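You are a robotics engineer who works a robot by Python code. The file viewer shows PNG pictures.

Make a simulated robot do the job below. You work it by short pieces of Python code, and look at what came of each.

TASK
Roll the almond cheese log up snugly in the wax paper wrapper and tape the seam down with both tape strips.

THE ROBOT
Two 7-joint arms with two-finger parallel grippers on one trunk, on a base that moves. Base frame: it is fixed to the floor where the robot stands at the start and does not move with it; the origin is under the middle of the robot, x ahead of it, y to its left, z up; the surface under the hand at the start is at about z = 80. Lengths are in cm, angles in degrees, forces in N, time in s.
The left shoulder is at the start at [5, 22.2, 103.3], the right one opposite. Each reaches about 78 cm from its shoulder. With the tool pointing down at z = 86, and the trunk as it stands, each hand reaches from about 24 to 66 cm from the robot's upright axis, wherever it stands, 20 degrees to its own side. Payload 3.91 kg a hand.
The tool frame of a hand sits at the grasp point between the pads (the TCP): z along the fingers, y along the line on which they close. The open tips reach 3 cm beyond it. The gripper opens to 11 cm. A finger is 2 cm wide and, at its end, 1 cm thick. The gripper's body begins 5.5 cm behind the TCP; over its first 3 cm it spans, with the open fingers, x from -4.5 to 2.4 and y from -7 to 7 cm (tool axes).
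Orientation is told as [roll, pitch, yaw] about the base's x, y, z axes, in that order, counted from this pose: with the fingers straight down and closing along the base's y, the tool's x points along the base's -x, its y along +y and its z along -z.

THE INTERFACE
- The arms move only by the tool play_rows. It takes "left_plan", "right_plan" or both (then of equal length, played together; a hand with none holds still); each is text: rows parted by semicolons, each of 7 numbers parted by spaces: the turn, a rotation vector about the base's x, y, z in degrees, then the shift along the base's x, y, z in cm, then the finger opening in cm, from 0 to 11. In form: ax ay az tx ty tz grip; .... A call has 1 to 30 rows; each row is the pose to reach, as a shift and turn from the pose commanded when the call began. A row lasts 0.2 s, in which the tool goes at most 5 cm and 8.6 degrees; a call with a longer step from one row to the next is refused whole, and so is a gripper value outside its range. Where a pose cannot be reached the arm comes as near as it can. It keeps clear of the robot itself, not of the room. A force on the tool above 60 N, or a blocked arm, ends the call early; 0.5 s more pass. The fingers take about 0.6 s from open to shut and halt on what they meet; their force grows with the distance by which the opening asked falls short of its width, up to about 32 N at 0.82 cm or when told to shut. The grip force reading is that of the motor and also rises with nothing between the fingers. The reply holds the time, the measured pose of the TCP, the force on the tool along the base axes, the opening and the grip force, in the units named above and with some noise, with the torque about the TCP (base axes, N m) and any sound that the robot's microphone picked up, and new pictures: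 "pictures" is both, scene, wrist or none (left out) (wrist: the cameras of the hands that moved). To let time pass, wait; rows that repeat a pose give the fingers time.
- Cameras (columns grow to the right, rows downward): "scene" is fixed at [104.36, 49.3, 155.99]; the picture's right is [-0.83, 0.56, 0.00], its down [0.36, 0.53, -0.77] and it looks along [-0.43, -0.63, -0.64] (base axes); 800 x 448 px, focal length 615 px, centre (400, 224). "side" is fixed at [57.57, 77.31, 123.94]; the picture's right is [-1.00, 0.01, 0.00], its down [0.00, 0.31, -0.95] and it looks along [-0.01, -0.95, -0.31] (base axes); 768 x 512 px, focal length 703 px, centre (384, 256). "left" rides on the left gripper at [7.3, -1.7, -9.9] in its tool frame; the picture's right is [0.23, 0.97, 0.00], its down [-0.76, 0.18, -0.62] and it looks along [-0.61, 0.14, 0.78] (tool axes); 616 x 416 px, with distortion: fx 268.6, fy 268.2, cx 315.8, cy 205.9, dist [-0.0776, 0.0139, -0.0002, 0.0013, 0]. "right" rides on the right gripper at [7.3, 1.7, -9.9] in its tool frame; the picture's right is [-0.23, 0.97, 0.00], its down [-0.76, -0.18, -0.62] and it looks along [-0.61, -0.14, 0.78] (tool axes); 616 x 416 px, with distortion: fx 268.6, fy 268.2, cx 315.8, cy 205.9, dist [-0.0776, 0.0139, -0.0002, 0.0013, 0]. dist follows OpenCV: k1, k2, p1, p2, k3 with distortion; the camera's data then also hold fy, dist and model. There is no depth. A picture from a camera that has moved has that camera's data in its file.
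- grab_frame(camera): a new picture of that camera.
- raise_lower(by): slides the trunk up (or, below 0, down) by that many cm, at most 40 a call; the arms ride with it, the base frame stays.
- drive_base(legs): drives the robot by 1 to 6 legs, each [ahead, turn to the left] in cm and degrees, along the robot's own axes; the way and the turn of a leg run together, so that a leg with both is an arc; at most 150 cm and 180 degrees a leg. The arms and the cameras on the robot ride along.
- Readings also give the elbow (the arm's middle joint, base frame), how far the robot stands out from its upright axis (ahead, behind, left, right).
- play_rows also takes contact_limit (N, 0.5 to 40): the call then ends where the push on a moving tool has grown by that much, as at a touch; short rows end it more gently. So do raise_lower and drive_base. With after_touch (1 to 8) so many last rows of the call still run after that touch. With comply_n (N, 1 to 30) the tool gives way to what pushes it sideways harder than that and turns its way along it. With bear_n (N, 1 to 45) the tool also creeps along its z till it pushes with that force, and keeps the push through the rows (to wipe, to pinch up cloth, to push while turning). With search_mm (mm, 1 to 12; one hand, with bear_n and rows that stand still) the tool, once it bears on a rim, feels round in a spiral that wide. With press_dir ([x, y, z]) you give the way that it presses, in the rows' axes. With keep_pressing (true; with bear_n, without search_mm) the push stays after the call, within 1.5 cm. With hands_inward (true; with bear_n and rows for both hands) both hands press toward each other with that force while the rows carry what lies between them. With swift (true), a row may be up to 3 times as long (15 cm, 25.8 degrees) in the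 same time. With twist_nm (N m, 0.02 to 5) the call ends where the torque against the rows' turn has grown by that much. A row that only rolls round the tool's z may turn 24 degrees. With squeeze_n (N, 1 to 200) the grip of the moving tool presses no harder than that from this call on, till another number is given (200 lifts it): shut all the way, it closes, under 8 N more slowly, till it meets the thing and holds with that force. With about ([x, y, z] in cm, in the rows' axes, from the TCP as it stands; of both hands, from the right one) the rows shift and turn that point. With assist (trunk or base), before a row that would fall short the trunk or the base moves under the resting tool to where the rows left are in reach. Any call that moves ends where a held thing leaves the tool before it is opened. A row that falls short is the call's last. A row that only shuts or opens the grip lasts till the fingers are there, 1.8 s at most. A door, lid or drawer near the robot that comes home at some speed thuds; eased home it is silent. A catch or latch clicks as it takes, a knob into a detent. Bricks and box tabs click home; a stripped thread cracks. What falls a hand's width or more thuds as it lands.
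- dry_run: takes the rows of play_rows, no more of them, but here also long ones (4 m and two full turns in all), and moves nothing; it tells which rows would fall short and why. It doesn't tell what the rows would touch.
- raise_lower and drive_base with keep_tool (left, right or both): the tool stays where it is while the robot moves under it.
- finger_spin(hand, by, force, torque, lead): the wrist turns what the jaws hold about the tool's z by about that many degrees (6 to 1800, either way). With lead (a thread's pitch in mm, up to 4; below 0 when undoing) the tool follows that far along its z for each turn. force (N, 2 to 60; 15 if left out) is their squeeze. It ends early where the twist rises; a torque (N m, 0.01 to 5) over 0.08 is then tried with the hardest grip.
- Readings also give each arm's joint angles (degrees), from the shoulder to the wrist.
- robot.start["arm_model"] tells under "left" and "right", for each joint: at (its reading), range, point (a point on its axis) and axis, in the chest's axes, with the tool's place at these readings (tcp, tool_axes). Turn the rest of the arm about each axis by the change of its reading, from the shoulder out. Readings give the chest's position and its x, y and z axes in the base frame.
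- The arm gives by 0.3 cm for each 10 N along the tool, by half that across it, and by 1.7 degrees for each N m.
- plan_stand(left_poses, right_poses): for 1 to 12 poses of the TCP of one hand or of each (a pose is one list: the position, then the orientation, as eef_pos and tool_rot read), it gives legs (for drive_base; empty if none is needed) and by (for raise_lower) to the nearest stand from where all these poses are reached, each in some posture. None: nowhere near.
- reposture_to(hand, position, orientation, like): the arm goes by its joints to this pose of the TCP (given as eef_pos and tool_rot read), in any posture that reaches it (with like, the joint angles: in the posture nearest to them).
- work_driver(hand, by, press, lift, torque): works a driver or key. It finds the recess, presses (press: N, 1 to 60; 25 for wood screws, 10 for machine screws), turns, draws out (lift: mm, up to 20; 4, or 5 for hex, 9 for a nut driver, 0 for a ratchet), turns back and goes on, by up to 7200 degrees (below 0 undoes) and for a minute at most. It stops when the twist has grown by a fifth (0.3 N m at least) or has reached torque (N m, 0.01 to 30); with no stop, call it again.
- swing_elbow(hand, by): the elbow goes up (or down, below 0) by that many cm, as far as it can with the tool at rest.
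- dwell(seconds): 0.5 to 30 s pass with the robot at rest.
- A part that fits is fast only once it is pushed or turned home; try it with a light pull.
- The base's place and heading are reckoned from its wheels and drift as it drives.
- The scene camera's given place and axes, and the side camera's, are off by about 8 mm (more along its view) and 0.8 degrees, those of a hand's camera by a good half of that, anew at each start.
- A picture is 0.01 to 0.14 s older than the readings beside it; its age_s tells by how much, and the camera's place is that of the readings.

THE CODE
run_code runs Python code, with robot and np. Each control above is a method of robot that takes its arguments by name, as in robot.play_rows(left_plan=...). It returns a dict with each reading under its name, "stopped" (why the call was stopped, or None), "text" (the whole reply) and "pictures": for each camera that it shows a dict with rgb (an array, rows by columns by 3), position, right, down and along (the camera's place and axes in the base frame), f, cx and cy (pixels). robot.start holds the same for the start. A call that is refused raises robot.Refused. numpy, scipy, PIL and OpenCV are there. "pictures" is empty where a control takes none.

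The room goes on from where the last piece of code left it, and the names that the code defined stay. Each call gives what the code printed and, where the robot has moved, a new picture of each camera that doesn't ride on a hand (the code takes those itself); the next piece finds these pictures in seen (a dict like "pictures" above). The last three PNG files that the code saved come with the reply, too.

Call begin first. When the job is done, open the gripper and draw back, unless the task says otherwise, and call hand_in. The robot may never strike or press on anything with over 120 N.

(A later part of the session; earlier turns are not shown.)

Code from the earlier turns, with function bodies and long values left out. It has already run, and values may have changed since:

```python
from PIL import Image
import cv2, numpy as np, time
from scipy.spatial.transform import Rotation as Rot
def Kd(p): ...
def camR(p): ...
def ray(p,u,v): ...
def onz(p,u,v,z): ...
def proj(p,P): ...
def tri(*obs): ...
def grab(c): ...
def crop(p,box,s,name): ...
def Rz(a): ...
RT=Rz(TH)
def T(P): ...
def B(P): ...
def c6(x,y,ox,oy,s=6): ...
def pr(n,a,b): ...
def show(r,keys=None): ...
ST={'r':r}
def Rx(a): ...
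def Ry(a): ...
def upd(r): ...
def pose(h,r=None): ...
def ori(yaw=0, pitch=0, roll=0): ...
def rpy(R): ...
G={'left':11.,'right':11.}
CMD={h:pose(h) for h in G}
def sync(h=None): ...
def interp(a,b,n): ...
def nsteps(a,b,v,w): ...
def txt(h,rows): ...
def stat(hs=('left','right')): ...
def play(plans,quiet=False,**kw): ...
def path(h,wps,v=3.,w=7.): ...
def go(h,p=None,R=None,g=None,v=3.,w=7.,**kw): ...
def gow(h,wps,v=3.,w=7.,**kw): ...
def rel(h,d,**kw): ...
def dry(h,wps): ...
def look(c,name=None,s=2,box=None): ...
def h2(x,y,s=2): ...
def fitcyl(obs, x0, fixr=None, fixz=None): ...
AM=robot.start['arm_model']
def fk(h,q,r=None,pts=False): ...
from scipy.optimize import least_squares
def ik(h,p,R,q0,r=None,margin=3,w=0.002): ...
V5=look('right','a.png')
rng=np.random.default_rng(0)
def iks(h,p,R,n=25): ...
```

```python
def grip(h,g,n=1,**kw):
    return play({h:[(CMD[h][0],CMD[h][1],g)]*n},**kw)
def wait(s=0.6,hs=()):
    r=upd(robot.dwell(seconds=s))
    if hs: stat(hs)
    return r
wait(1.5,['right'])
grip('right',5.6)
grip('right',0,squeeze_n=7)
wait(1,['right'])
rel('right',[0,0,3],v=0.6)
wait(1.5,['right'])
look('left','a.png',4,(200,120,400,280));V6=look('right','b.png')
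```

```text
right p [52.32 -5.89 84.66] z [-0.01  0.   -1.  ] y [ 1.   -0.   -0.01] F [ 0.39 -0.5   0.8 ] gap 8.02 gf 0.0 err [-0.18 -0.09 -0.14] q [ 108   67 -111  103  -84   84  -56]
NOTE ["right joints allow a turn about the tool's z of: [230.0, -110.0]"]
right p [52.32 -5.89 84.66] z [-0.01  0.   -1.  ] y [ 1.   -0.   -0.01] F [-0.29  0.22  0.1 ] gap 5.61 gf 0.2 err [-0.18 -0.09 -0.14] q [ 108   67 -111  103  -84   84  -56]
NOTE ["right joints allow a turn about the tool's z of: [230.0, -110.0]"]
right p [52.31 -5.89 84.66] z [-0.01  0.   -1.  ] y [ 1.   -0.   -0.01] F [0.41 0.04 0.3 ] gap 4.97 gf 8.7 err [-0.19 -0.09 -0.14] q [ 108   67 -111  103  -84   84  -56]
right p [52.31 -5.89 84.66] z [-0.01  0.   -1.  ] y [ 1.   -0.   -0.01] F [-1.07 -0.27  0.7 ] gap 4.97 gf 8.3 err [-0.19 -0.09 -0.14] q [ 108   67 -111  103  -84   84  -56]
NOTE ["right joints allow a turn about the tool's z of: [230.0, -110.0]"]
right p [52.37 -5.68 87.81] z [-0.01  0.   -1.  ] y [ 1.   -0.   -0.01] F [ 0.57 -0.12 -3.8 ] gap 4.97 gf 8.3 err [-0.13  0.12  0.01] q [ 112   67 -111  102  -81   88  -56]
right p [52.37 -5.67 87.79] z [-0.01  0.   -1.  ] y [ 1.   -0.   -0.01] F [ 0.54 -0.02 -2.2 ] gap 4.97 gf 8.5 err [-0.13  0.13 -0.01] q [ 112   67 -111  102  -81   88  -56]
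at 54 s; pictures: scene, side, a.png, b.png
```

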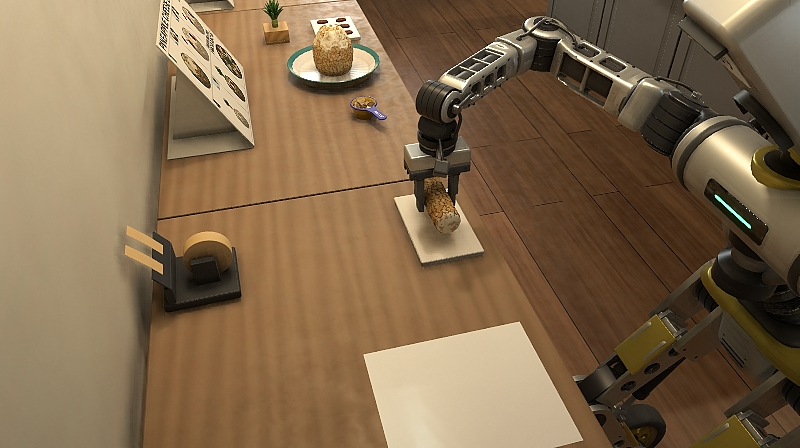

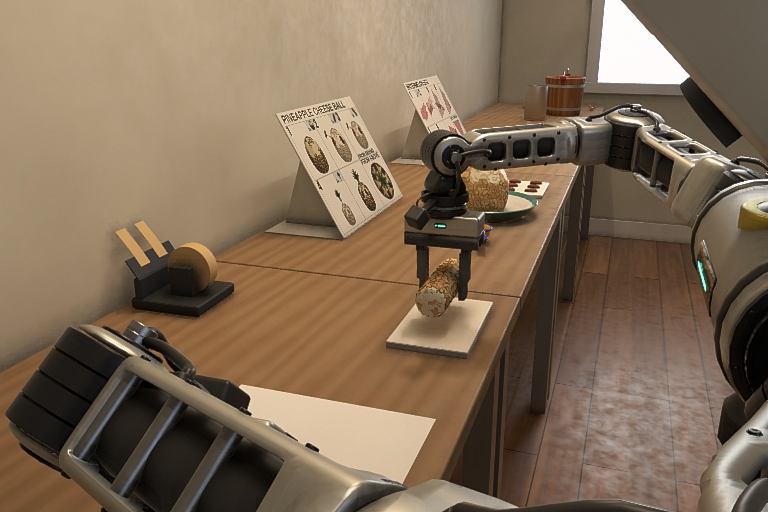

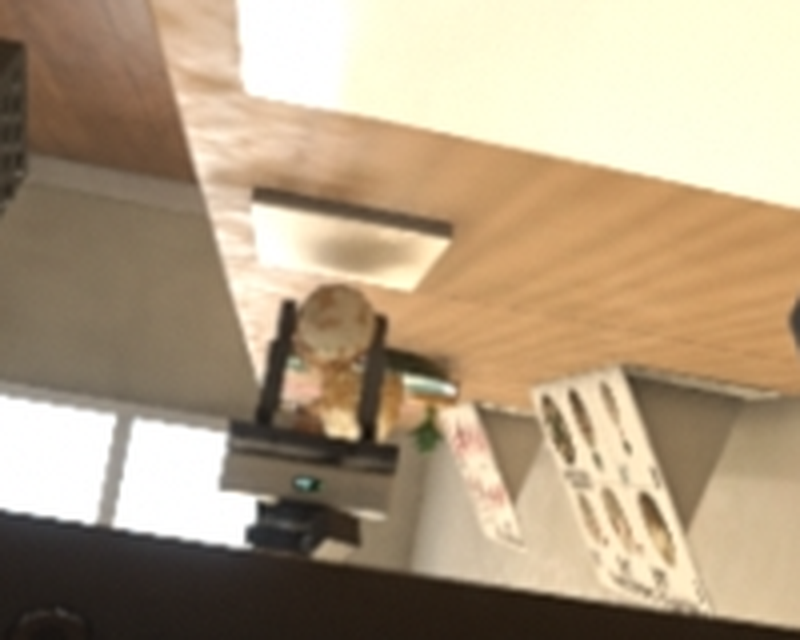

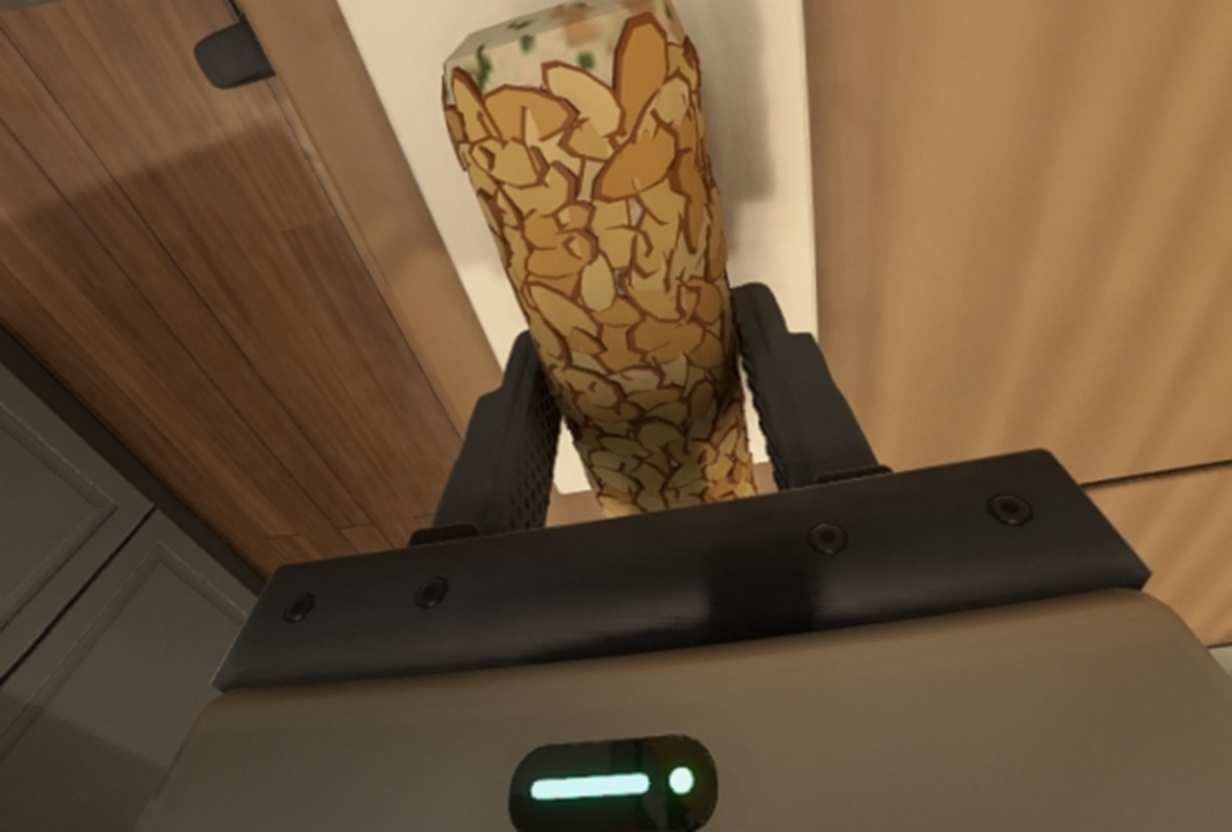

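```python
def lookL(name='a.png',box=(200,20,520,260),s=4,c='left'):
    p=grab(c); im=Image.fromarray(p['rgb']).crop(box).rotate(180); im.resize((int(im.width*s),int(im.height*s)),Image.LANCZOS).save(name); return p
gow('right',[([51,10,88],),([47.7,31.4,86.5],)],v=2)
wait(1,['right'])
VL=lookL();V7=look('right','b.png')
```

```text
NOTE ["right joints allow a turn about the tool's z of: [210.0, -150.0]", 'stopped in row 13 (right hand): the held thing left the tool; the commanded pose is now the measured one']
STOPPED stopped in row 13 (right hand): the held thing left the tool; the commanded pose is now the measured one
right p [49.87 15.6  87.87] z [-0.01  0.01 -1.  ] y [ 1.   -0.   -0.01] F [ 0.16 -0.16 -0.1 ] gap 3.91 gf 0.0 err [0. 0. 0.] q [ 109   38 -106  110  -77   81  -21]
right p [50.13 15.61 87.86] z [-0.01  0.01 -1.  ] y [ 1.   -0.   -0.01] F [ 0.64 -0.62  1.9 ] gap 2.07 gf 0.2 err [ 0.26  0.02 -0.01] q [ 109   38 -106  110  -77   81  -21]
at 59 s; pictures: scene, side, a.png, b.png
```

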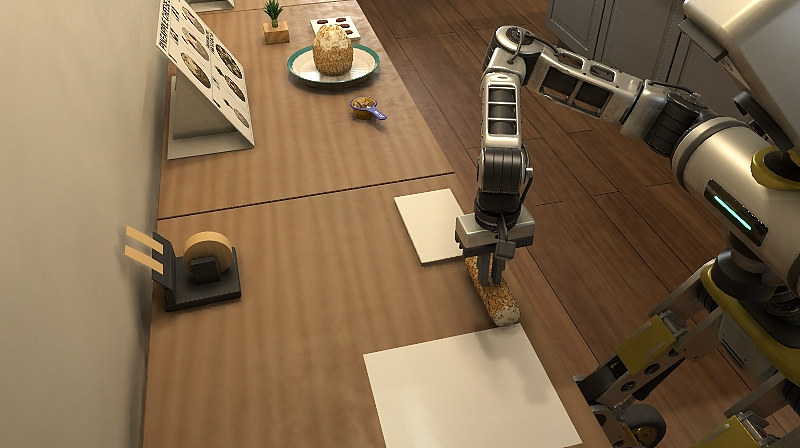

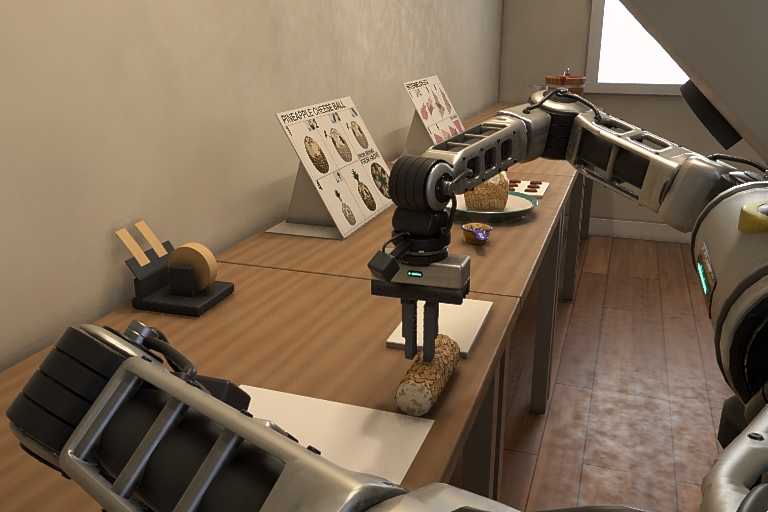

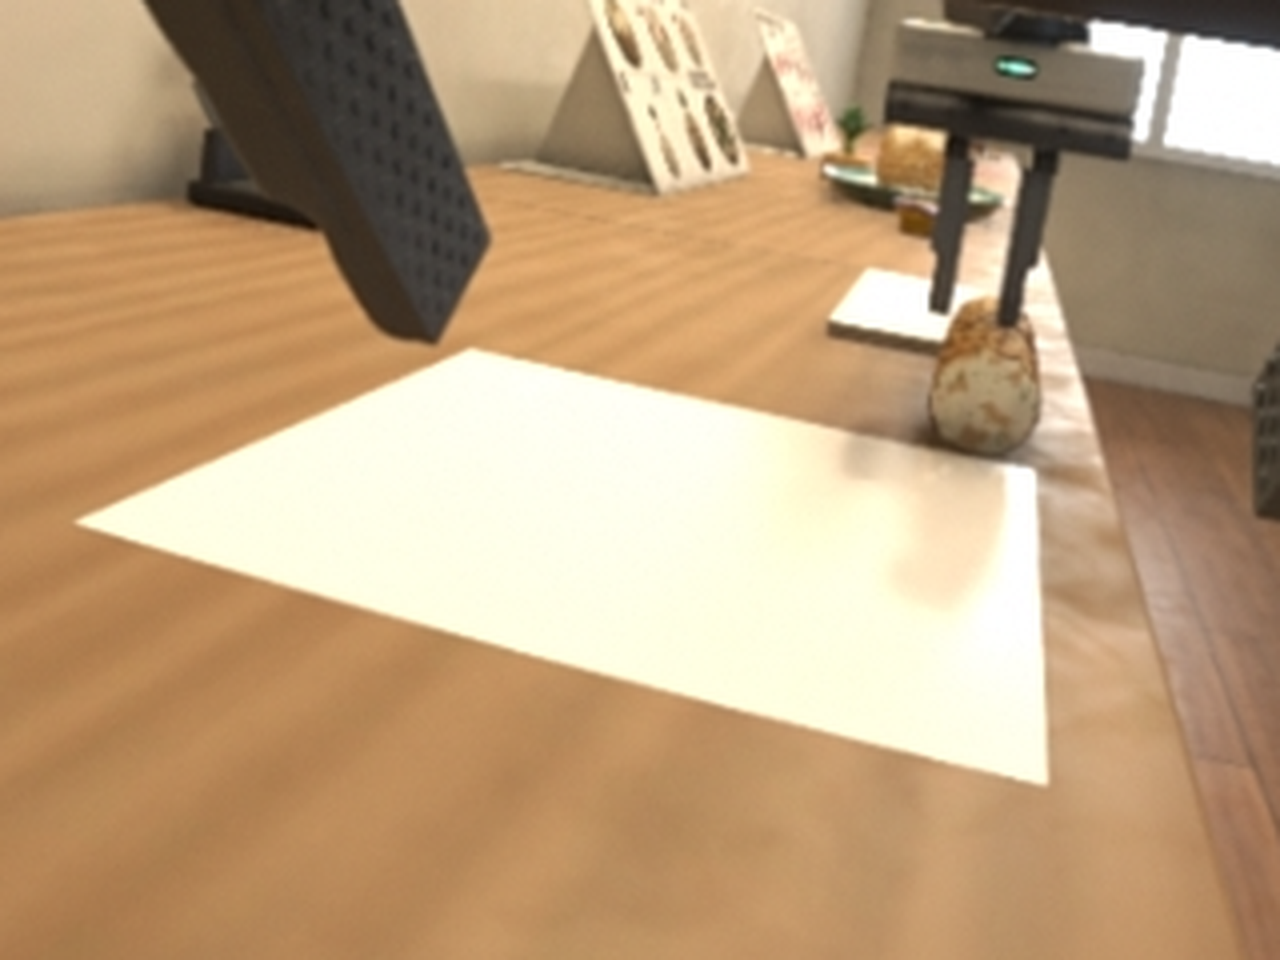

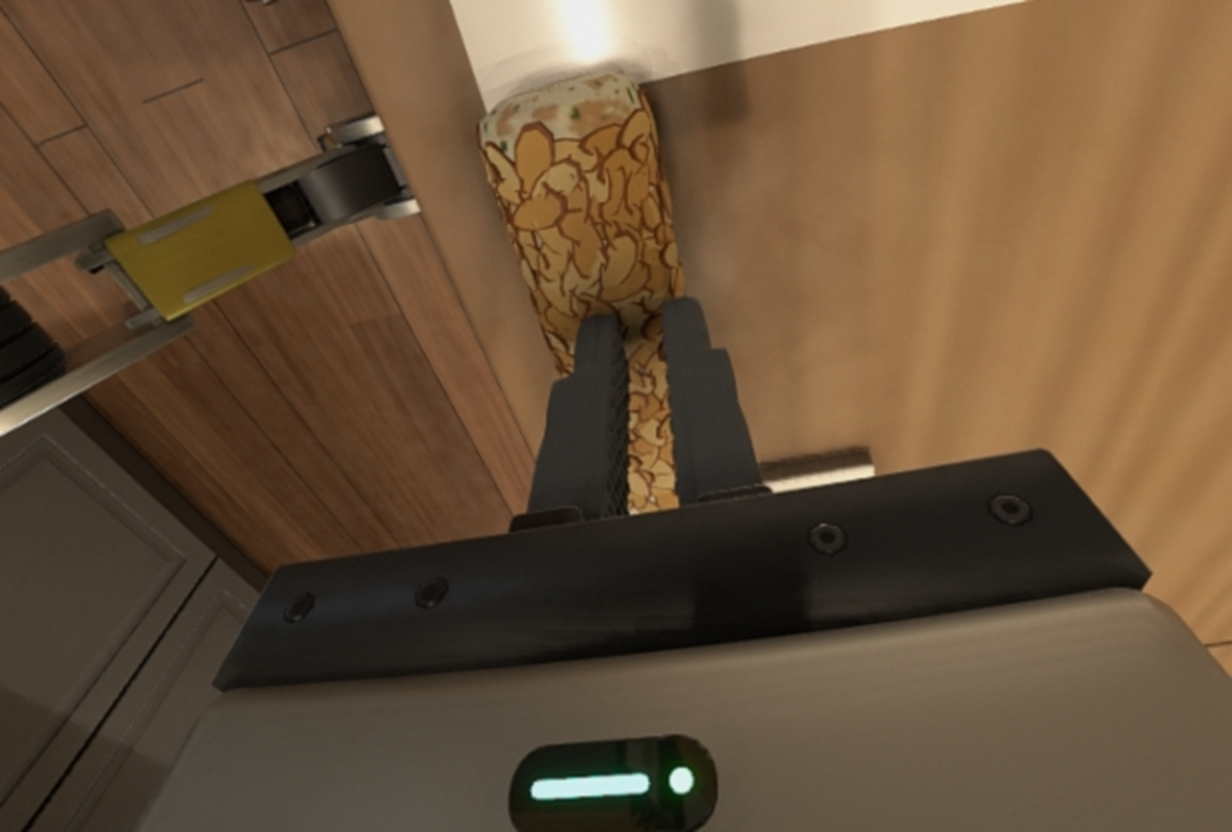

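```python
sync('right');G['right']=2.1
rel('right',[0,0,2.5],v=0.7)
grip('right',9)
go('right',[49,15,93],ori(-90))
wait(1,['right'])
VL=lookL();V7=look('right','b.png')
```

```text
NOTE ["right joints allow a turn about the tool's z of: [210.0, -150.0]"]
right p [49.99 15.5  90.26] z [-0.01  0.01 -1.  ] y [ 1.   -0.   -0.01] F [ 0.39 -0.5   0.5 ] gap 2.11 gf 0.0 err [-0.14 -0.11 -0.1 ] q [ 112   38 -104  109  -74   84  -22]
NOTE ["right joints allow a turn about the tool's z of: [210.0, -150.0]"]
right p [49.98 15.51 90.26] z [-0.01  0.01 -1.  ] y [ 1.   -0.   -0.01] F [0.25 0.19 0.8 ] gap 8.99 gf 0.0 err [-0.14 -0.1  -0.1 ] q [ 112   38 -104  109  -74   84  -22]
NOTE ["right joints allow a turn about the tool's z of: [210.0, -150.0]"]
right p [49.01 14.83 93.03] z [ 0.  0. -1.] y [ 1. -0.  0.] F [-0.15  1.33  0.1 ] gap 8.99 gf 0.1 err [ 0.01 -0.17  0.03] q [ 114   40 -102  111  -71   87  -21]
right p [48.98 14.83 93.06] z [ 0.  0. -1.] y [ 1. -0.  0.] F [-0.64  0.62 -0.7 ] gap 8.99 gf 0.1 err [-0.02 -0.17  0.06] q [ 114   40 -102  111  -71   87  -21]
at 63 s; pictures: scene, side, a.png, b.png
```

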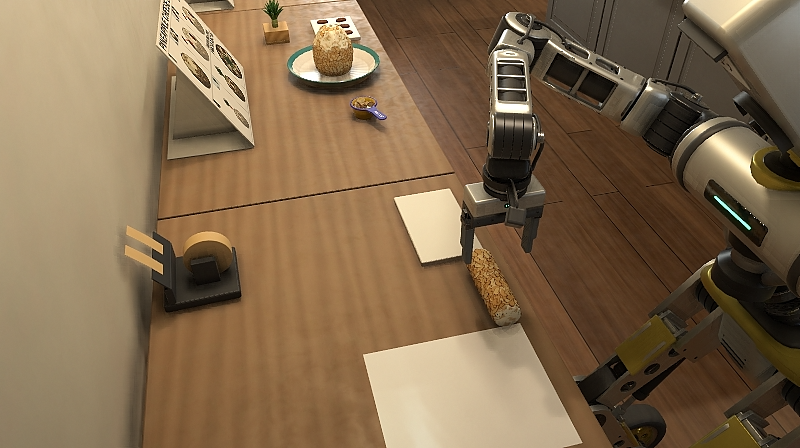

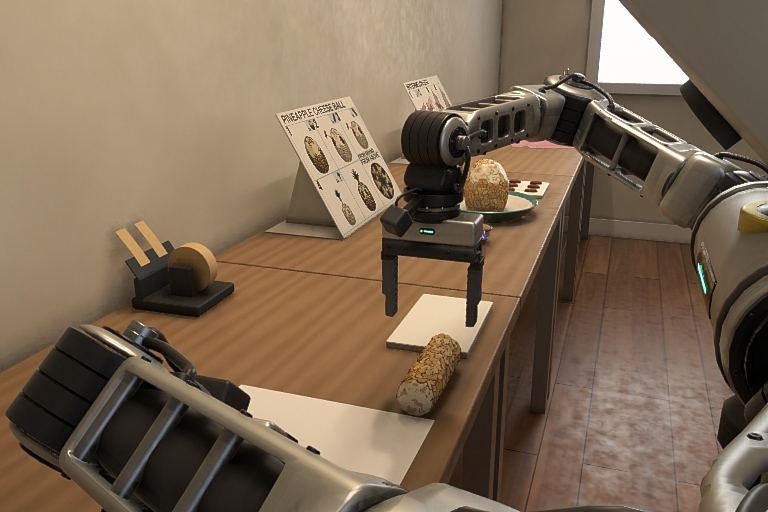

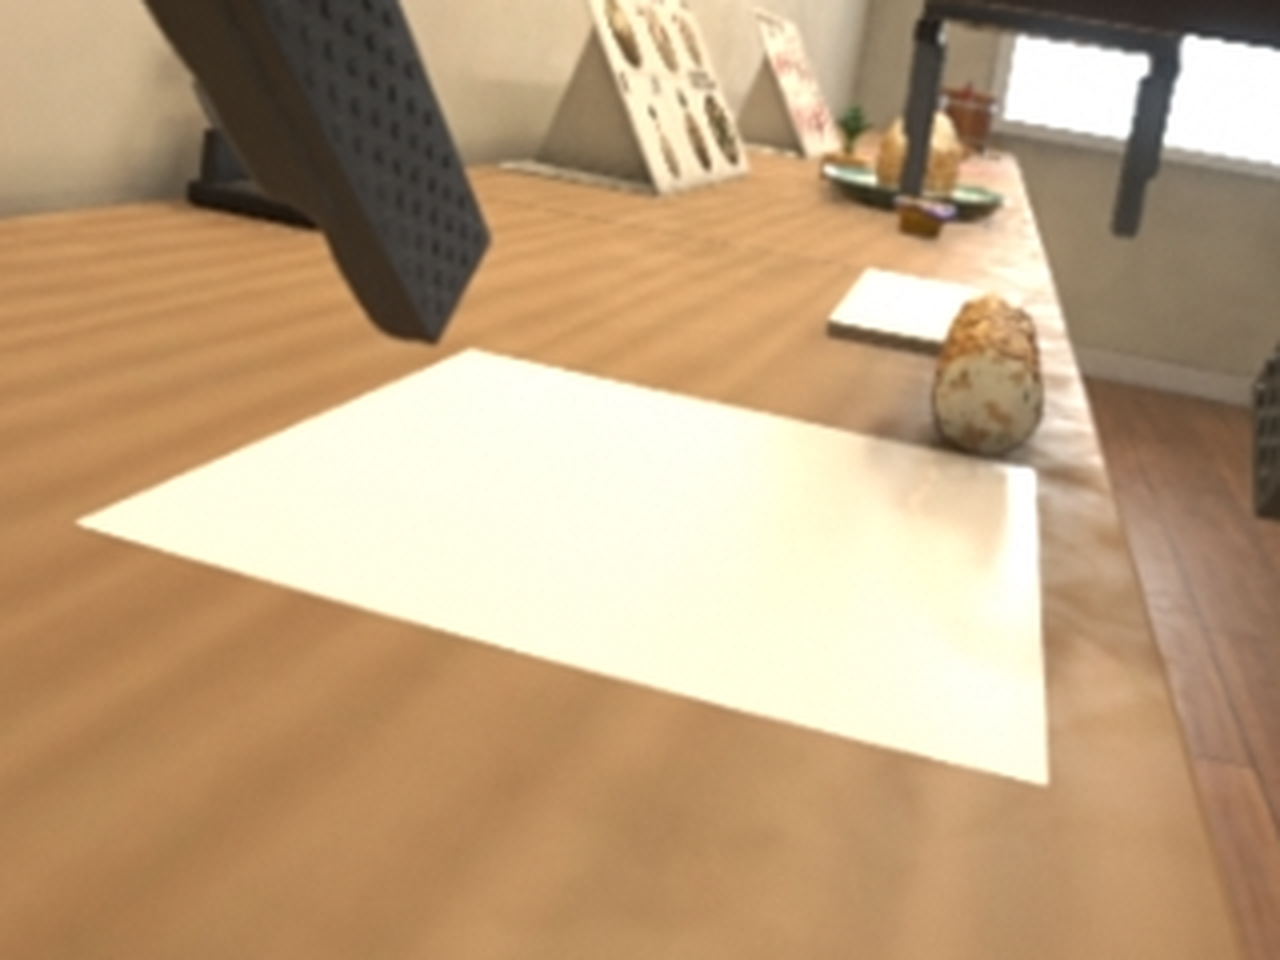

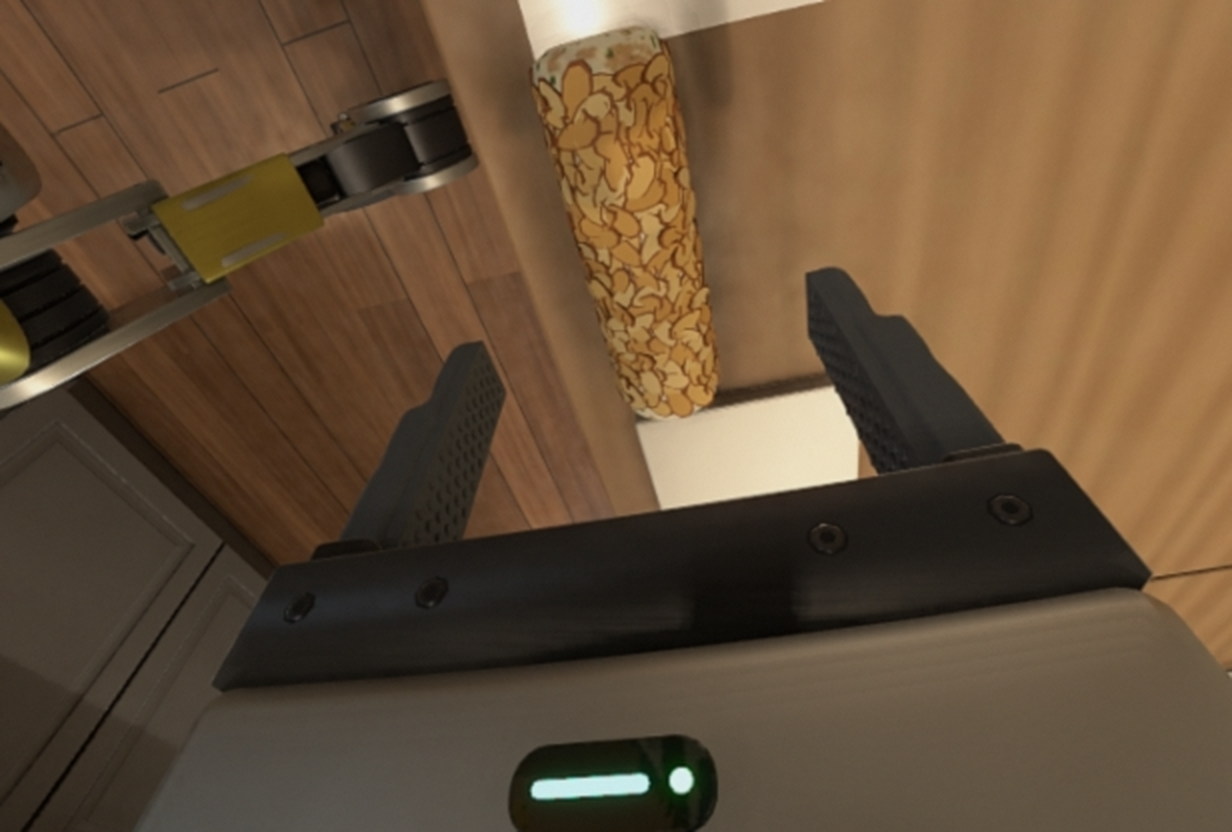

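```python
obs=[(V7,*h2(*q)) for q in [(532,85),(572,240),(622,390),(672,60),(700,230),(718,380)]]
print(fitcyl(obs,[49,0,83,2.3,14],fixz=82.5))
print(T(onz(V7,*h2(600,55),84.8)),T(onz(V7,*h2(672,417),84.8)))
```

```text
(array([49.07,  0.02, 82.81,  2.33]), array([-0.02,  0.14, -0.12,  0.01,  0.08, -0.09]))
[49.42 20.91 84.8 ] [48.92  7.22 84.8 ]
at 63 s; pictures: none, as the robot has not moved
```

```python
_play=play
import io,contextlib
def play(plans,quiet=False,**kw):
    n=len(next(iter(plans.values())))
    for i in range(0,n,30):
        a={h+'_plan':txt(h,rows[i:i+30]) for h,rows in plans.items()}
        r=upd(robot.play_rows(**a,**kw))
        for h,rows in plans.items():
            p,R,g=rows[i:i+30][-1]; CMD[h]=(p.copy(),R.copy()); G[h]=g
        if r['stopped'] or 'bear_n' in kw:
            for h in plans: sync(h)
        extra=[l for l in r['text'].split('\n') if l and not l.startswith(('clock','left_','right_','trunk','robot x','stands','chest')) and 'joints allow' not in l]
        if extra: print('NOTE',extra)
        if r['stopped']: break
    if not quiet: stat(list(plans))
    return r
go('right',[49.1,13.7,88],ori(-91),7.5,v=1.5)
go('right',[49.1,13.7,83.5],v=0.8)
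grip('right',5.7)
grip('right',0,squeeze_n=12)
wait(1,['right'])
rel('right',[0,0,1.0],v=0.3)
wait(2,['right'])
VL=lookL();V7=look('right','b.png')
```

```text
right p [49.23 13.56 88.07] z [-0.   -0.01 -1.  ] y [ 1.   -0.02  0.  ] F [ 0.07 -0.5   0.5 ] gap 7.68 gf 0.0 err [ 0.13 -0.14  0.07] q [ 110   42 -107  114  -78   82  -20]
right p [49.13 13.65 83.61] z [-0.   -0.01 -1.  ] y [ 1.   -0.02 -0.  ] F [ 0.68  0.77 -1.  ] gap 7.68 gf 0.0 err [ 0.03 -0.05  0.11] q [ 105   42 -110  114  -83   77  -19]
right p [49.13 13.65 83.62] z [-0.   -0.01 -1.  ] y [ 1.   -0.02 -0.  ] F [-0.37 -0.45 -0.3 ] gap 5.95 gf 0.1 err [ 0.03 -0.05  0.12] q [ 105   42 -110  114  -83   77  -19]
right p [49.11 13.66 83.63] z [ 0.01 -0.01 -1.  ] y [ 1.   -0.02  0.01] F [ 0.34 -1.26  0.6 ] gap 4.95 gf 9.8 err [ 0.01 -0.04  0.13] q [ 105   42 -110  115  -84   77  -19]
right p [49.1  13.65 83.63] z [ 0.01 -0.01 -1.  ] y [ 1.   -0.02  0.01] F [-0.33 -0.86  0.4 ] gap 4.95 gf 9.9 err [-0.   -0.05  0.13] q [ 105   42 -110  115  -84   77  -19]
right p [49.05 13.49 84.45] z [ 0.01 -0.   -1.  ] y [ 1.   -0.01  0.01] F [-0.54  0.02 -3.  ] gap 4.95 gf 9.6 err [-0.05 -0.21 -0.05] q [ 106   42 -109  115  -83   78  -19]
right p [49.09 13.52 84.47] z [ 0.01 -0.   -1.  ] y [ 1.   -0.01  0.01] F [ 0.31  0.64 -2.2 ] gap 4.95 gf 9.7 err [-0.01 -0.18 -0.03] q [ 106   42 -109  115  -83   78  -19]
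at 74 s; pictures: scene, side, a.png, b.png
```

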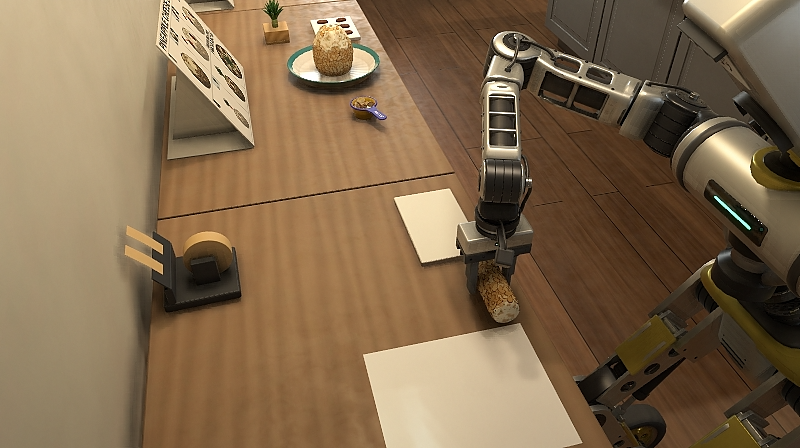

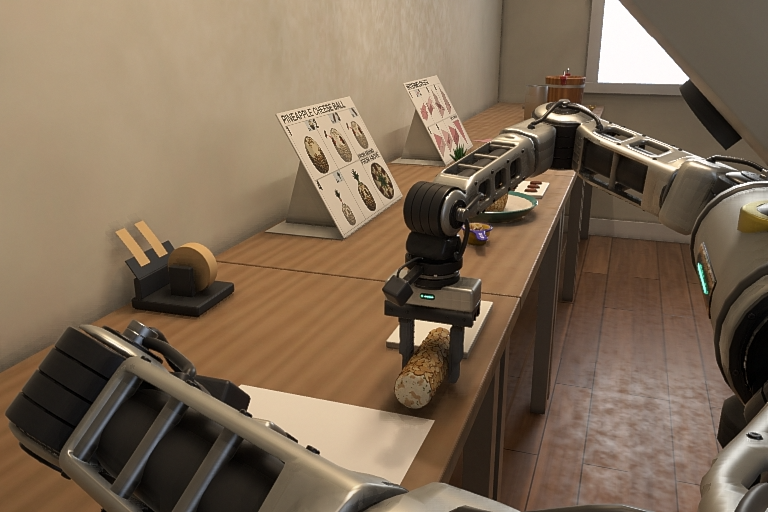

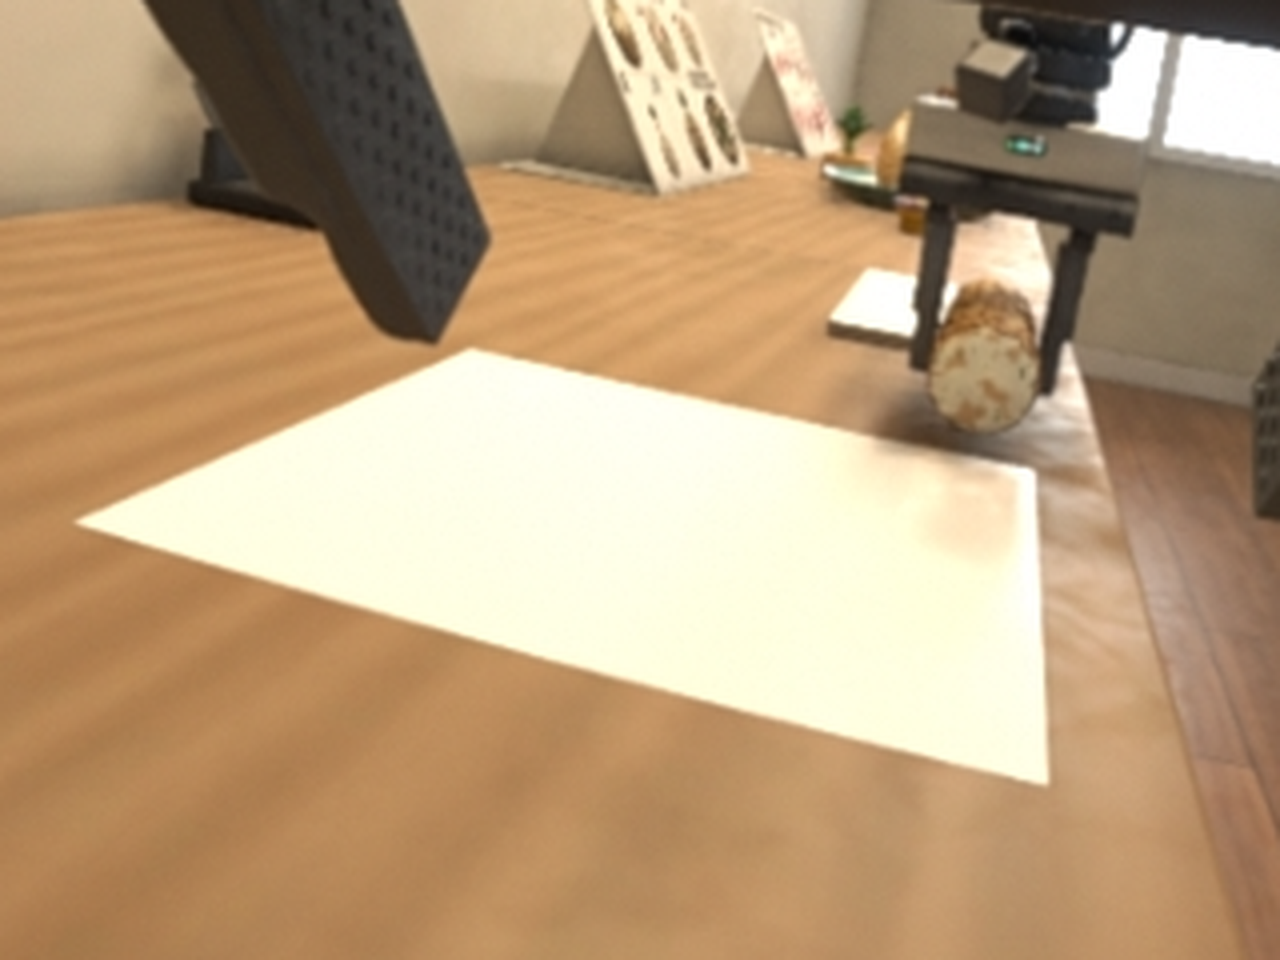

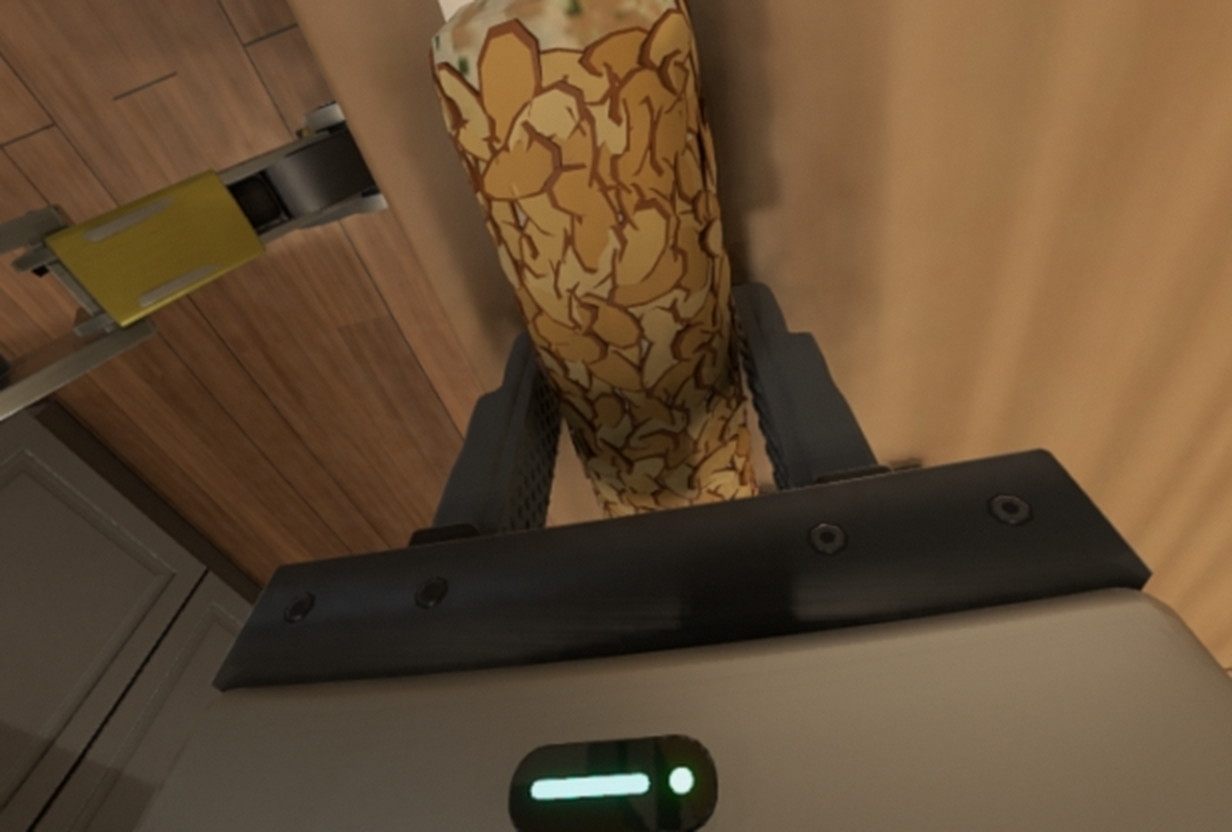

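```python
go('right',[49.1,13.7,85.0],ori(-90.3),v=0.25,squeeze_n=15)
go('right',[48.3,22,85.0],v=0.6)
VR=look('right','c.png')
go('right',[47.5,31.5,85.0],v=0.6)
wait(1,['right'])
VL=lookL();V7=look('right','b.png')
```

```text
right p [48.92 13.58 85.04] z [ 0.01 -0.   -1.  ] y [ 1.   -0.01  0.01] F [-0.5  -0.39 -2.7 ] gap 4.97 gf 15.9 err [-0.18 -0.12  0.04] q [ 108   42 -110  115  -81   78  -20]
right p [48.28 21.71 84.87] z [ 0.01 -0.   -1.  ] y [ 1.   -0.01  0.01] F [ 0.6  0.1 -2.7] gap 4.97 gf 15.4 err [-0.02 -0.29 -0.13] q [ 105   27 -106  110  -80   77  -10]
right p [47.32 31.44 85.06] z [ 0.01 -0.   -1.  ] y [ 1.   -0.01  0.01] F [ 0.67 -0.08 -2.  ] gap 4.97 gf 15.6 err [-0.18 -0.06  0.06] q [ 104    9 -103   99  -78   77   -3]
right p [47.34 31.42 85.04] z [ 0.01 -0.   -1.  ] y [ 1.   -0.01  0.01] F [-0.73  0.27 -2.4 ] gap 4.97 gf 15.6 err [-0.16 -0.08  0.04] q [ 104    9 -103   99  -78   77   -3]
at 82 s; pictures: scene, side, c.png, a.png, b.png
```

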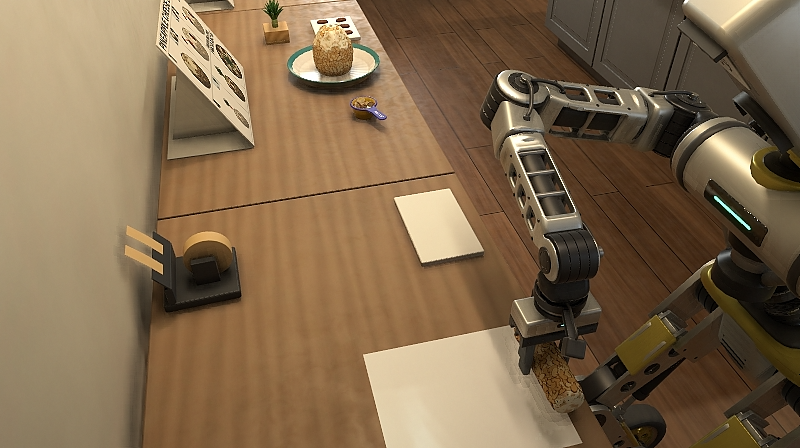

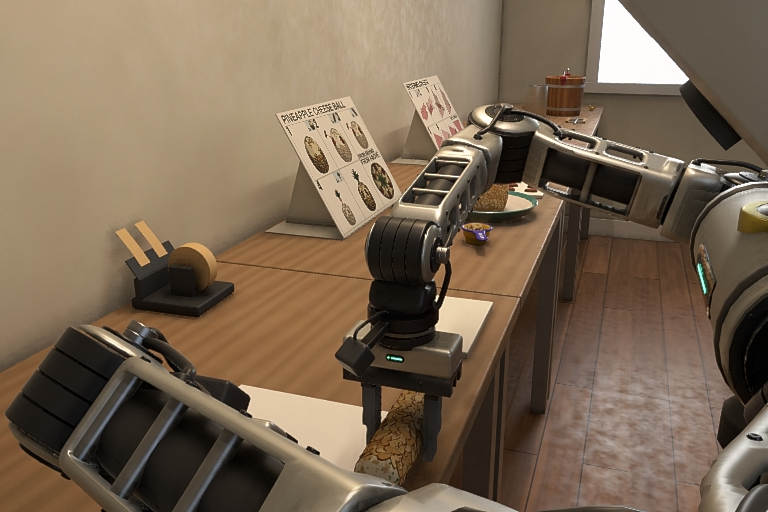

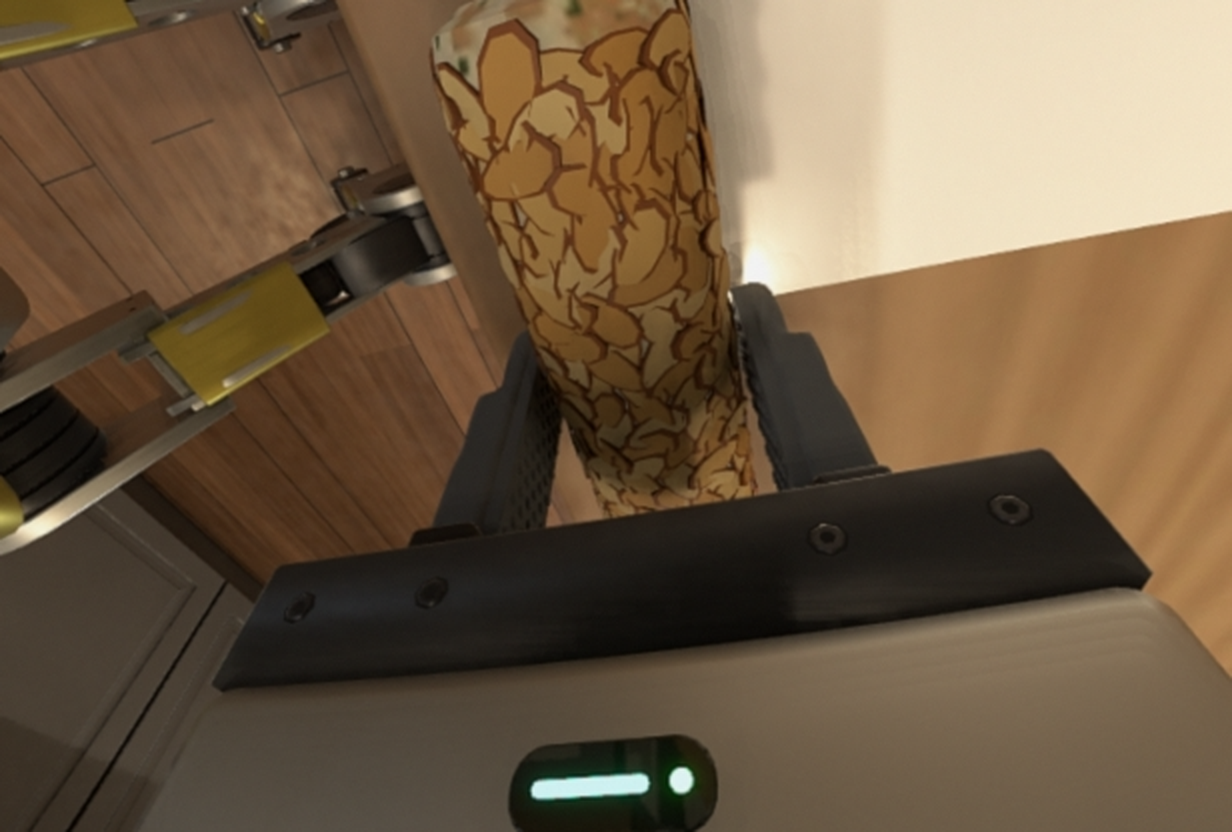

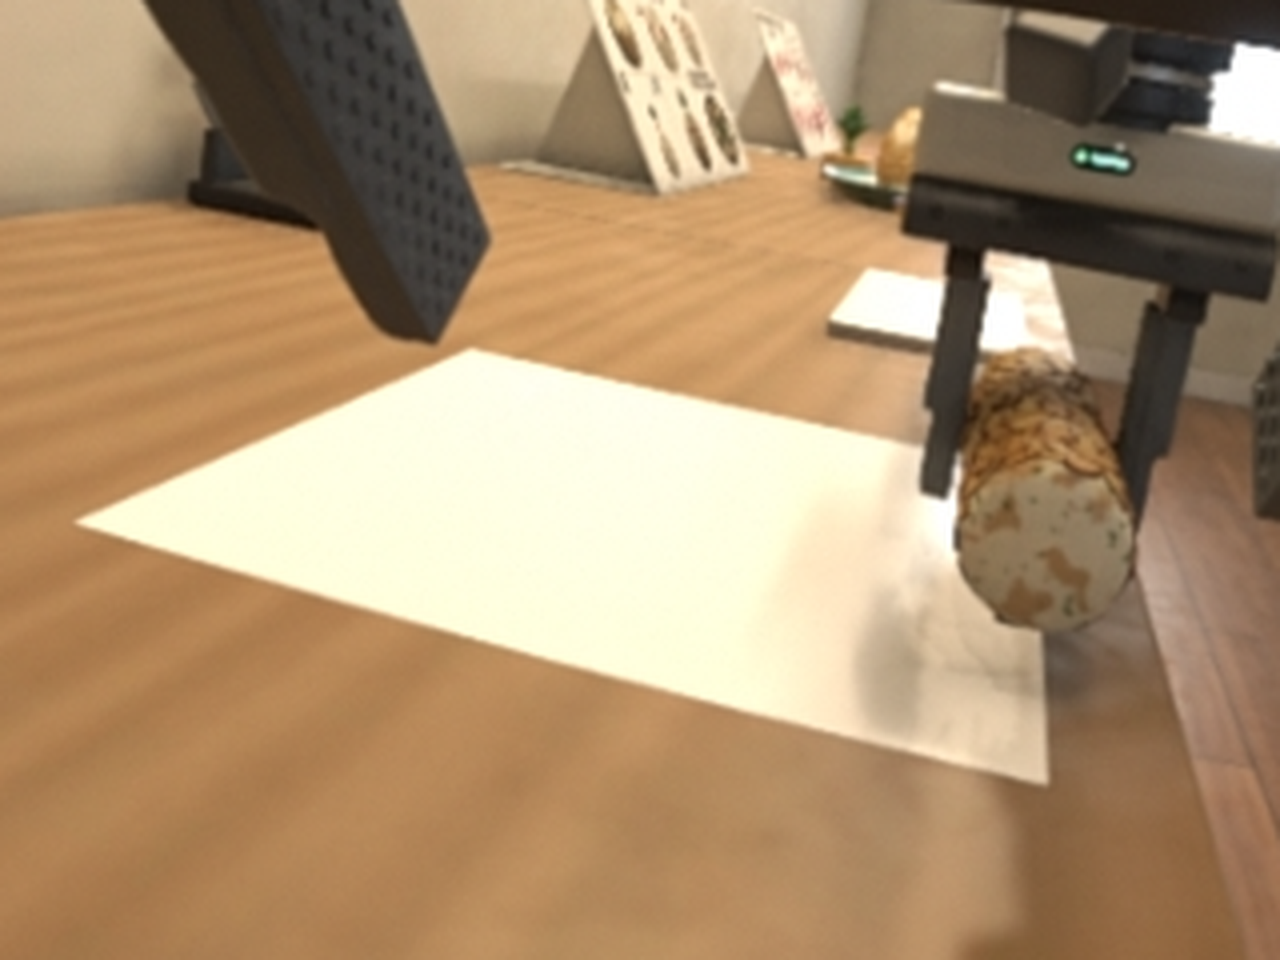

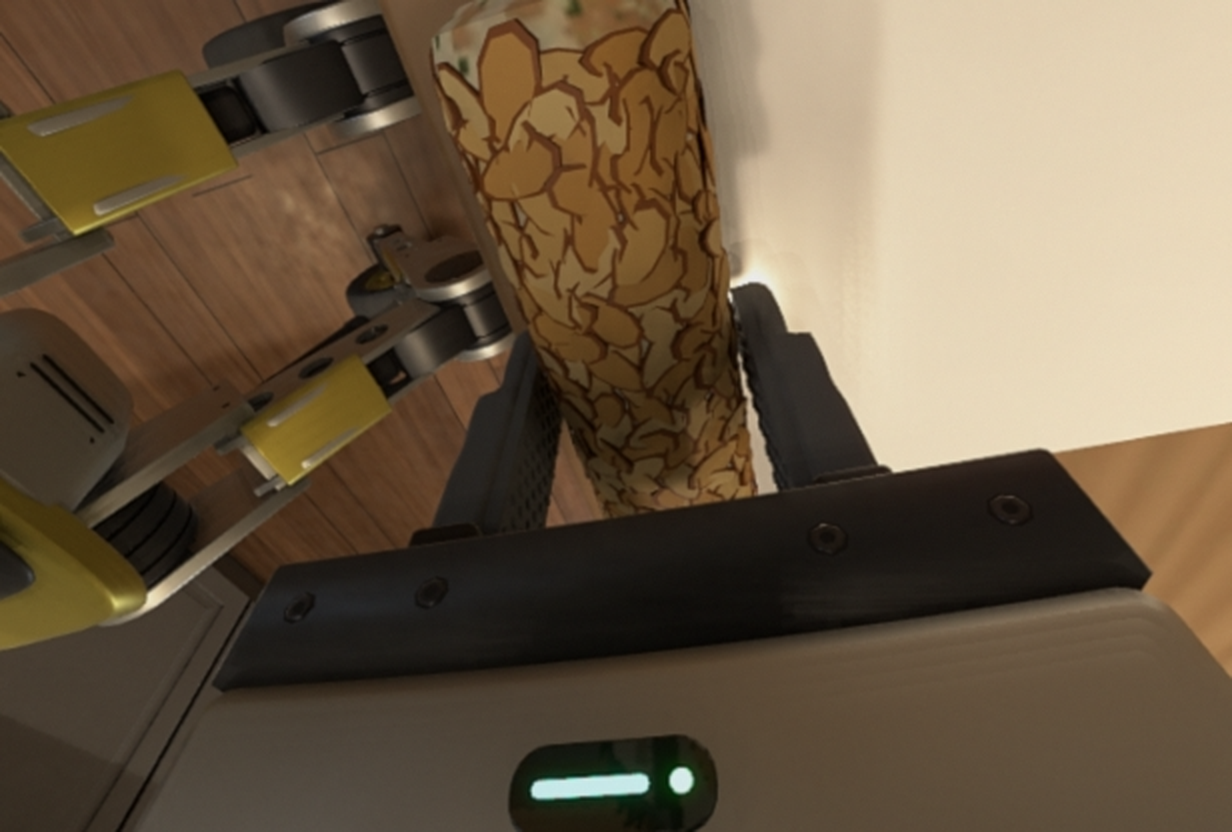

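```python
def LL(x,y,box=(200,20,520,260),s=4): return (box[2]-(x+.5)/s-.5, box[3]-(y+.5)/s-.5)
def onv(p,u,v,V):
    o,r=ray(p,u,v);o,r=T(o),T(r);return o+r*(V-o[1])/r[1]
print('nl',T(onz(VL,*LL(1048,785),80.05)),'nr',T(onz(VL,*LL(1036,469),80.05)),'fl',T(onz(VL,*LL(76,522),80.05)),'fr',T(onz(VL,*LL(470,348),80.05)))
print('log end',onv(VL,*LL(1045,548),38.9),onv(VL,*LL(958,540),38.9),onv(VL,*LL(1133,556),38.9))
go('right',[47.7,31.5,84.2],v=0.3)
go('right',[47.7,31.5,83.5],v=0.1)
wait(1.5,['right'])
lookL('a.png',(200,20,360,180),6)
go('right',[47.7,31.5,84.9],v=0.2)
wait(1,['right'])
lookL('b.png',(200,20,360,180),6);
```

```text
nl [46.36 43.4  80.05] nr [45.74 21.36 80.05] fl [72.15 42.88 80.05] fr [71.75 20.93 80.05]
log end [46.95 38.9  83.75] [49.19 38.9  83.47] [44.72 38.9  84.02]
right p [47.68 31.44 84.08] z [ 0.01 -0.   -1.  ] y [ 1.   -0.01  0.01] F [-0.04  0.73 -3.1 ] gap 4.97 gf 15.7 err [-0.02 -0.06 -0.12] q [ 103    9 -104   98  -79   77   -3]
right p [47.62 31.37 83.55] z [ 0. -0. -1.] y [ 1.   -0.01  0.  ] F [ 0.67 -0.08 -0.2 ] gap 4.97 gf 15.7 err [-0.08 -0.13  0.05] q [ 102    9 -104   98  -80   76   -3]
right p [47.62 31.37 83.54] z [ 0. -0. -1.] y [ 1.   -0.01  0.  ] F [0.11 0.89 0.3 ] gap 4.97 gf 15.9 err [-0.08 -0.13  0.04] q [ 102    9 -105   98  -80   76   -3]
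right p [47.57 31.44 84.81] z [ 0.   -0.01 -1.  ] y [ 1.   -0.01  0.  ] F [ 0.17 -0.47 -1.3 ] gap 4.97 gf 15.0 err [-0.13 -0.06 -0.09] q [ 104    9 -103   98  -78   78   -3]
right p [47.59 31.44 84.8 ] z [ 0.01 -0.   -1.  ] y [ 1.   -0.01  0.01] F [-0.47 -0.17 -2.5 ] gap 4.97 gf 15.6 err [-0.11 -0.06 -0.1 ] q [ 104    9 -103   98  -78   78   -3]
at 89 s; pictures: scene, side, a.png, b.png
```

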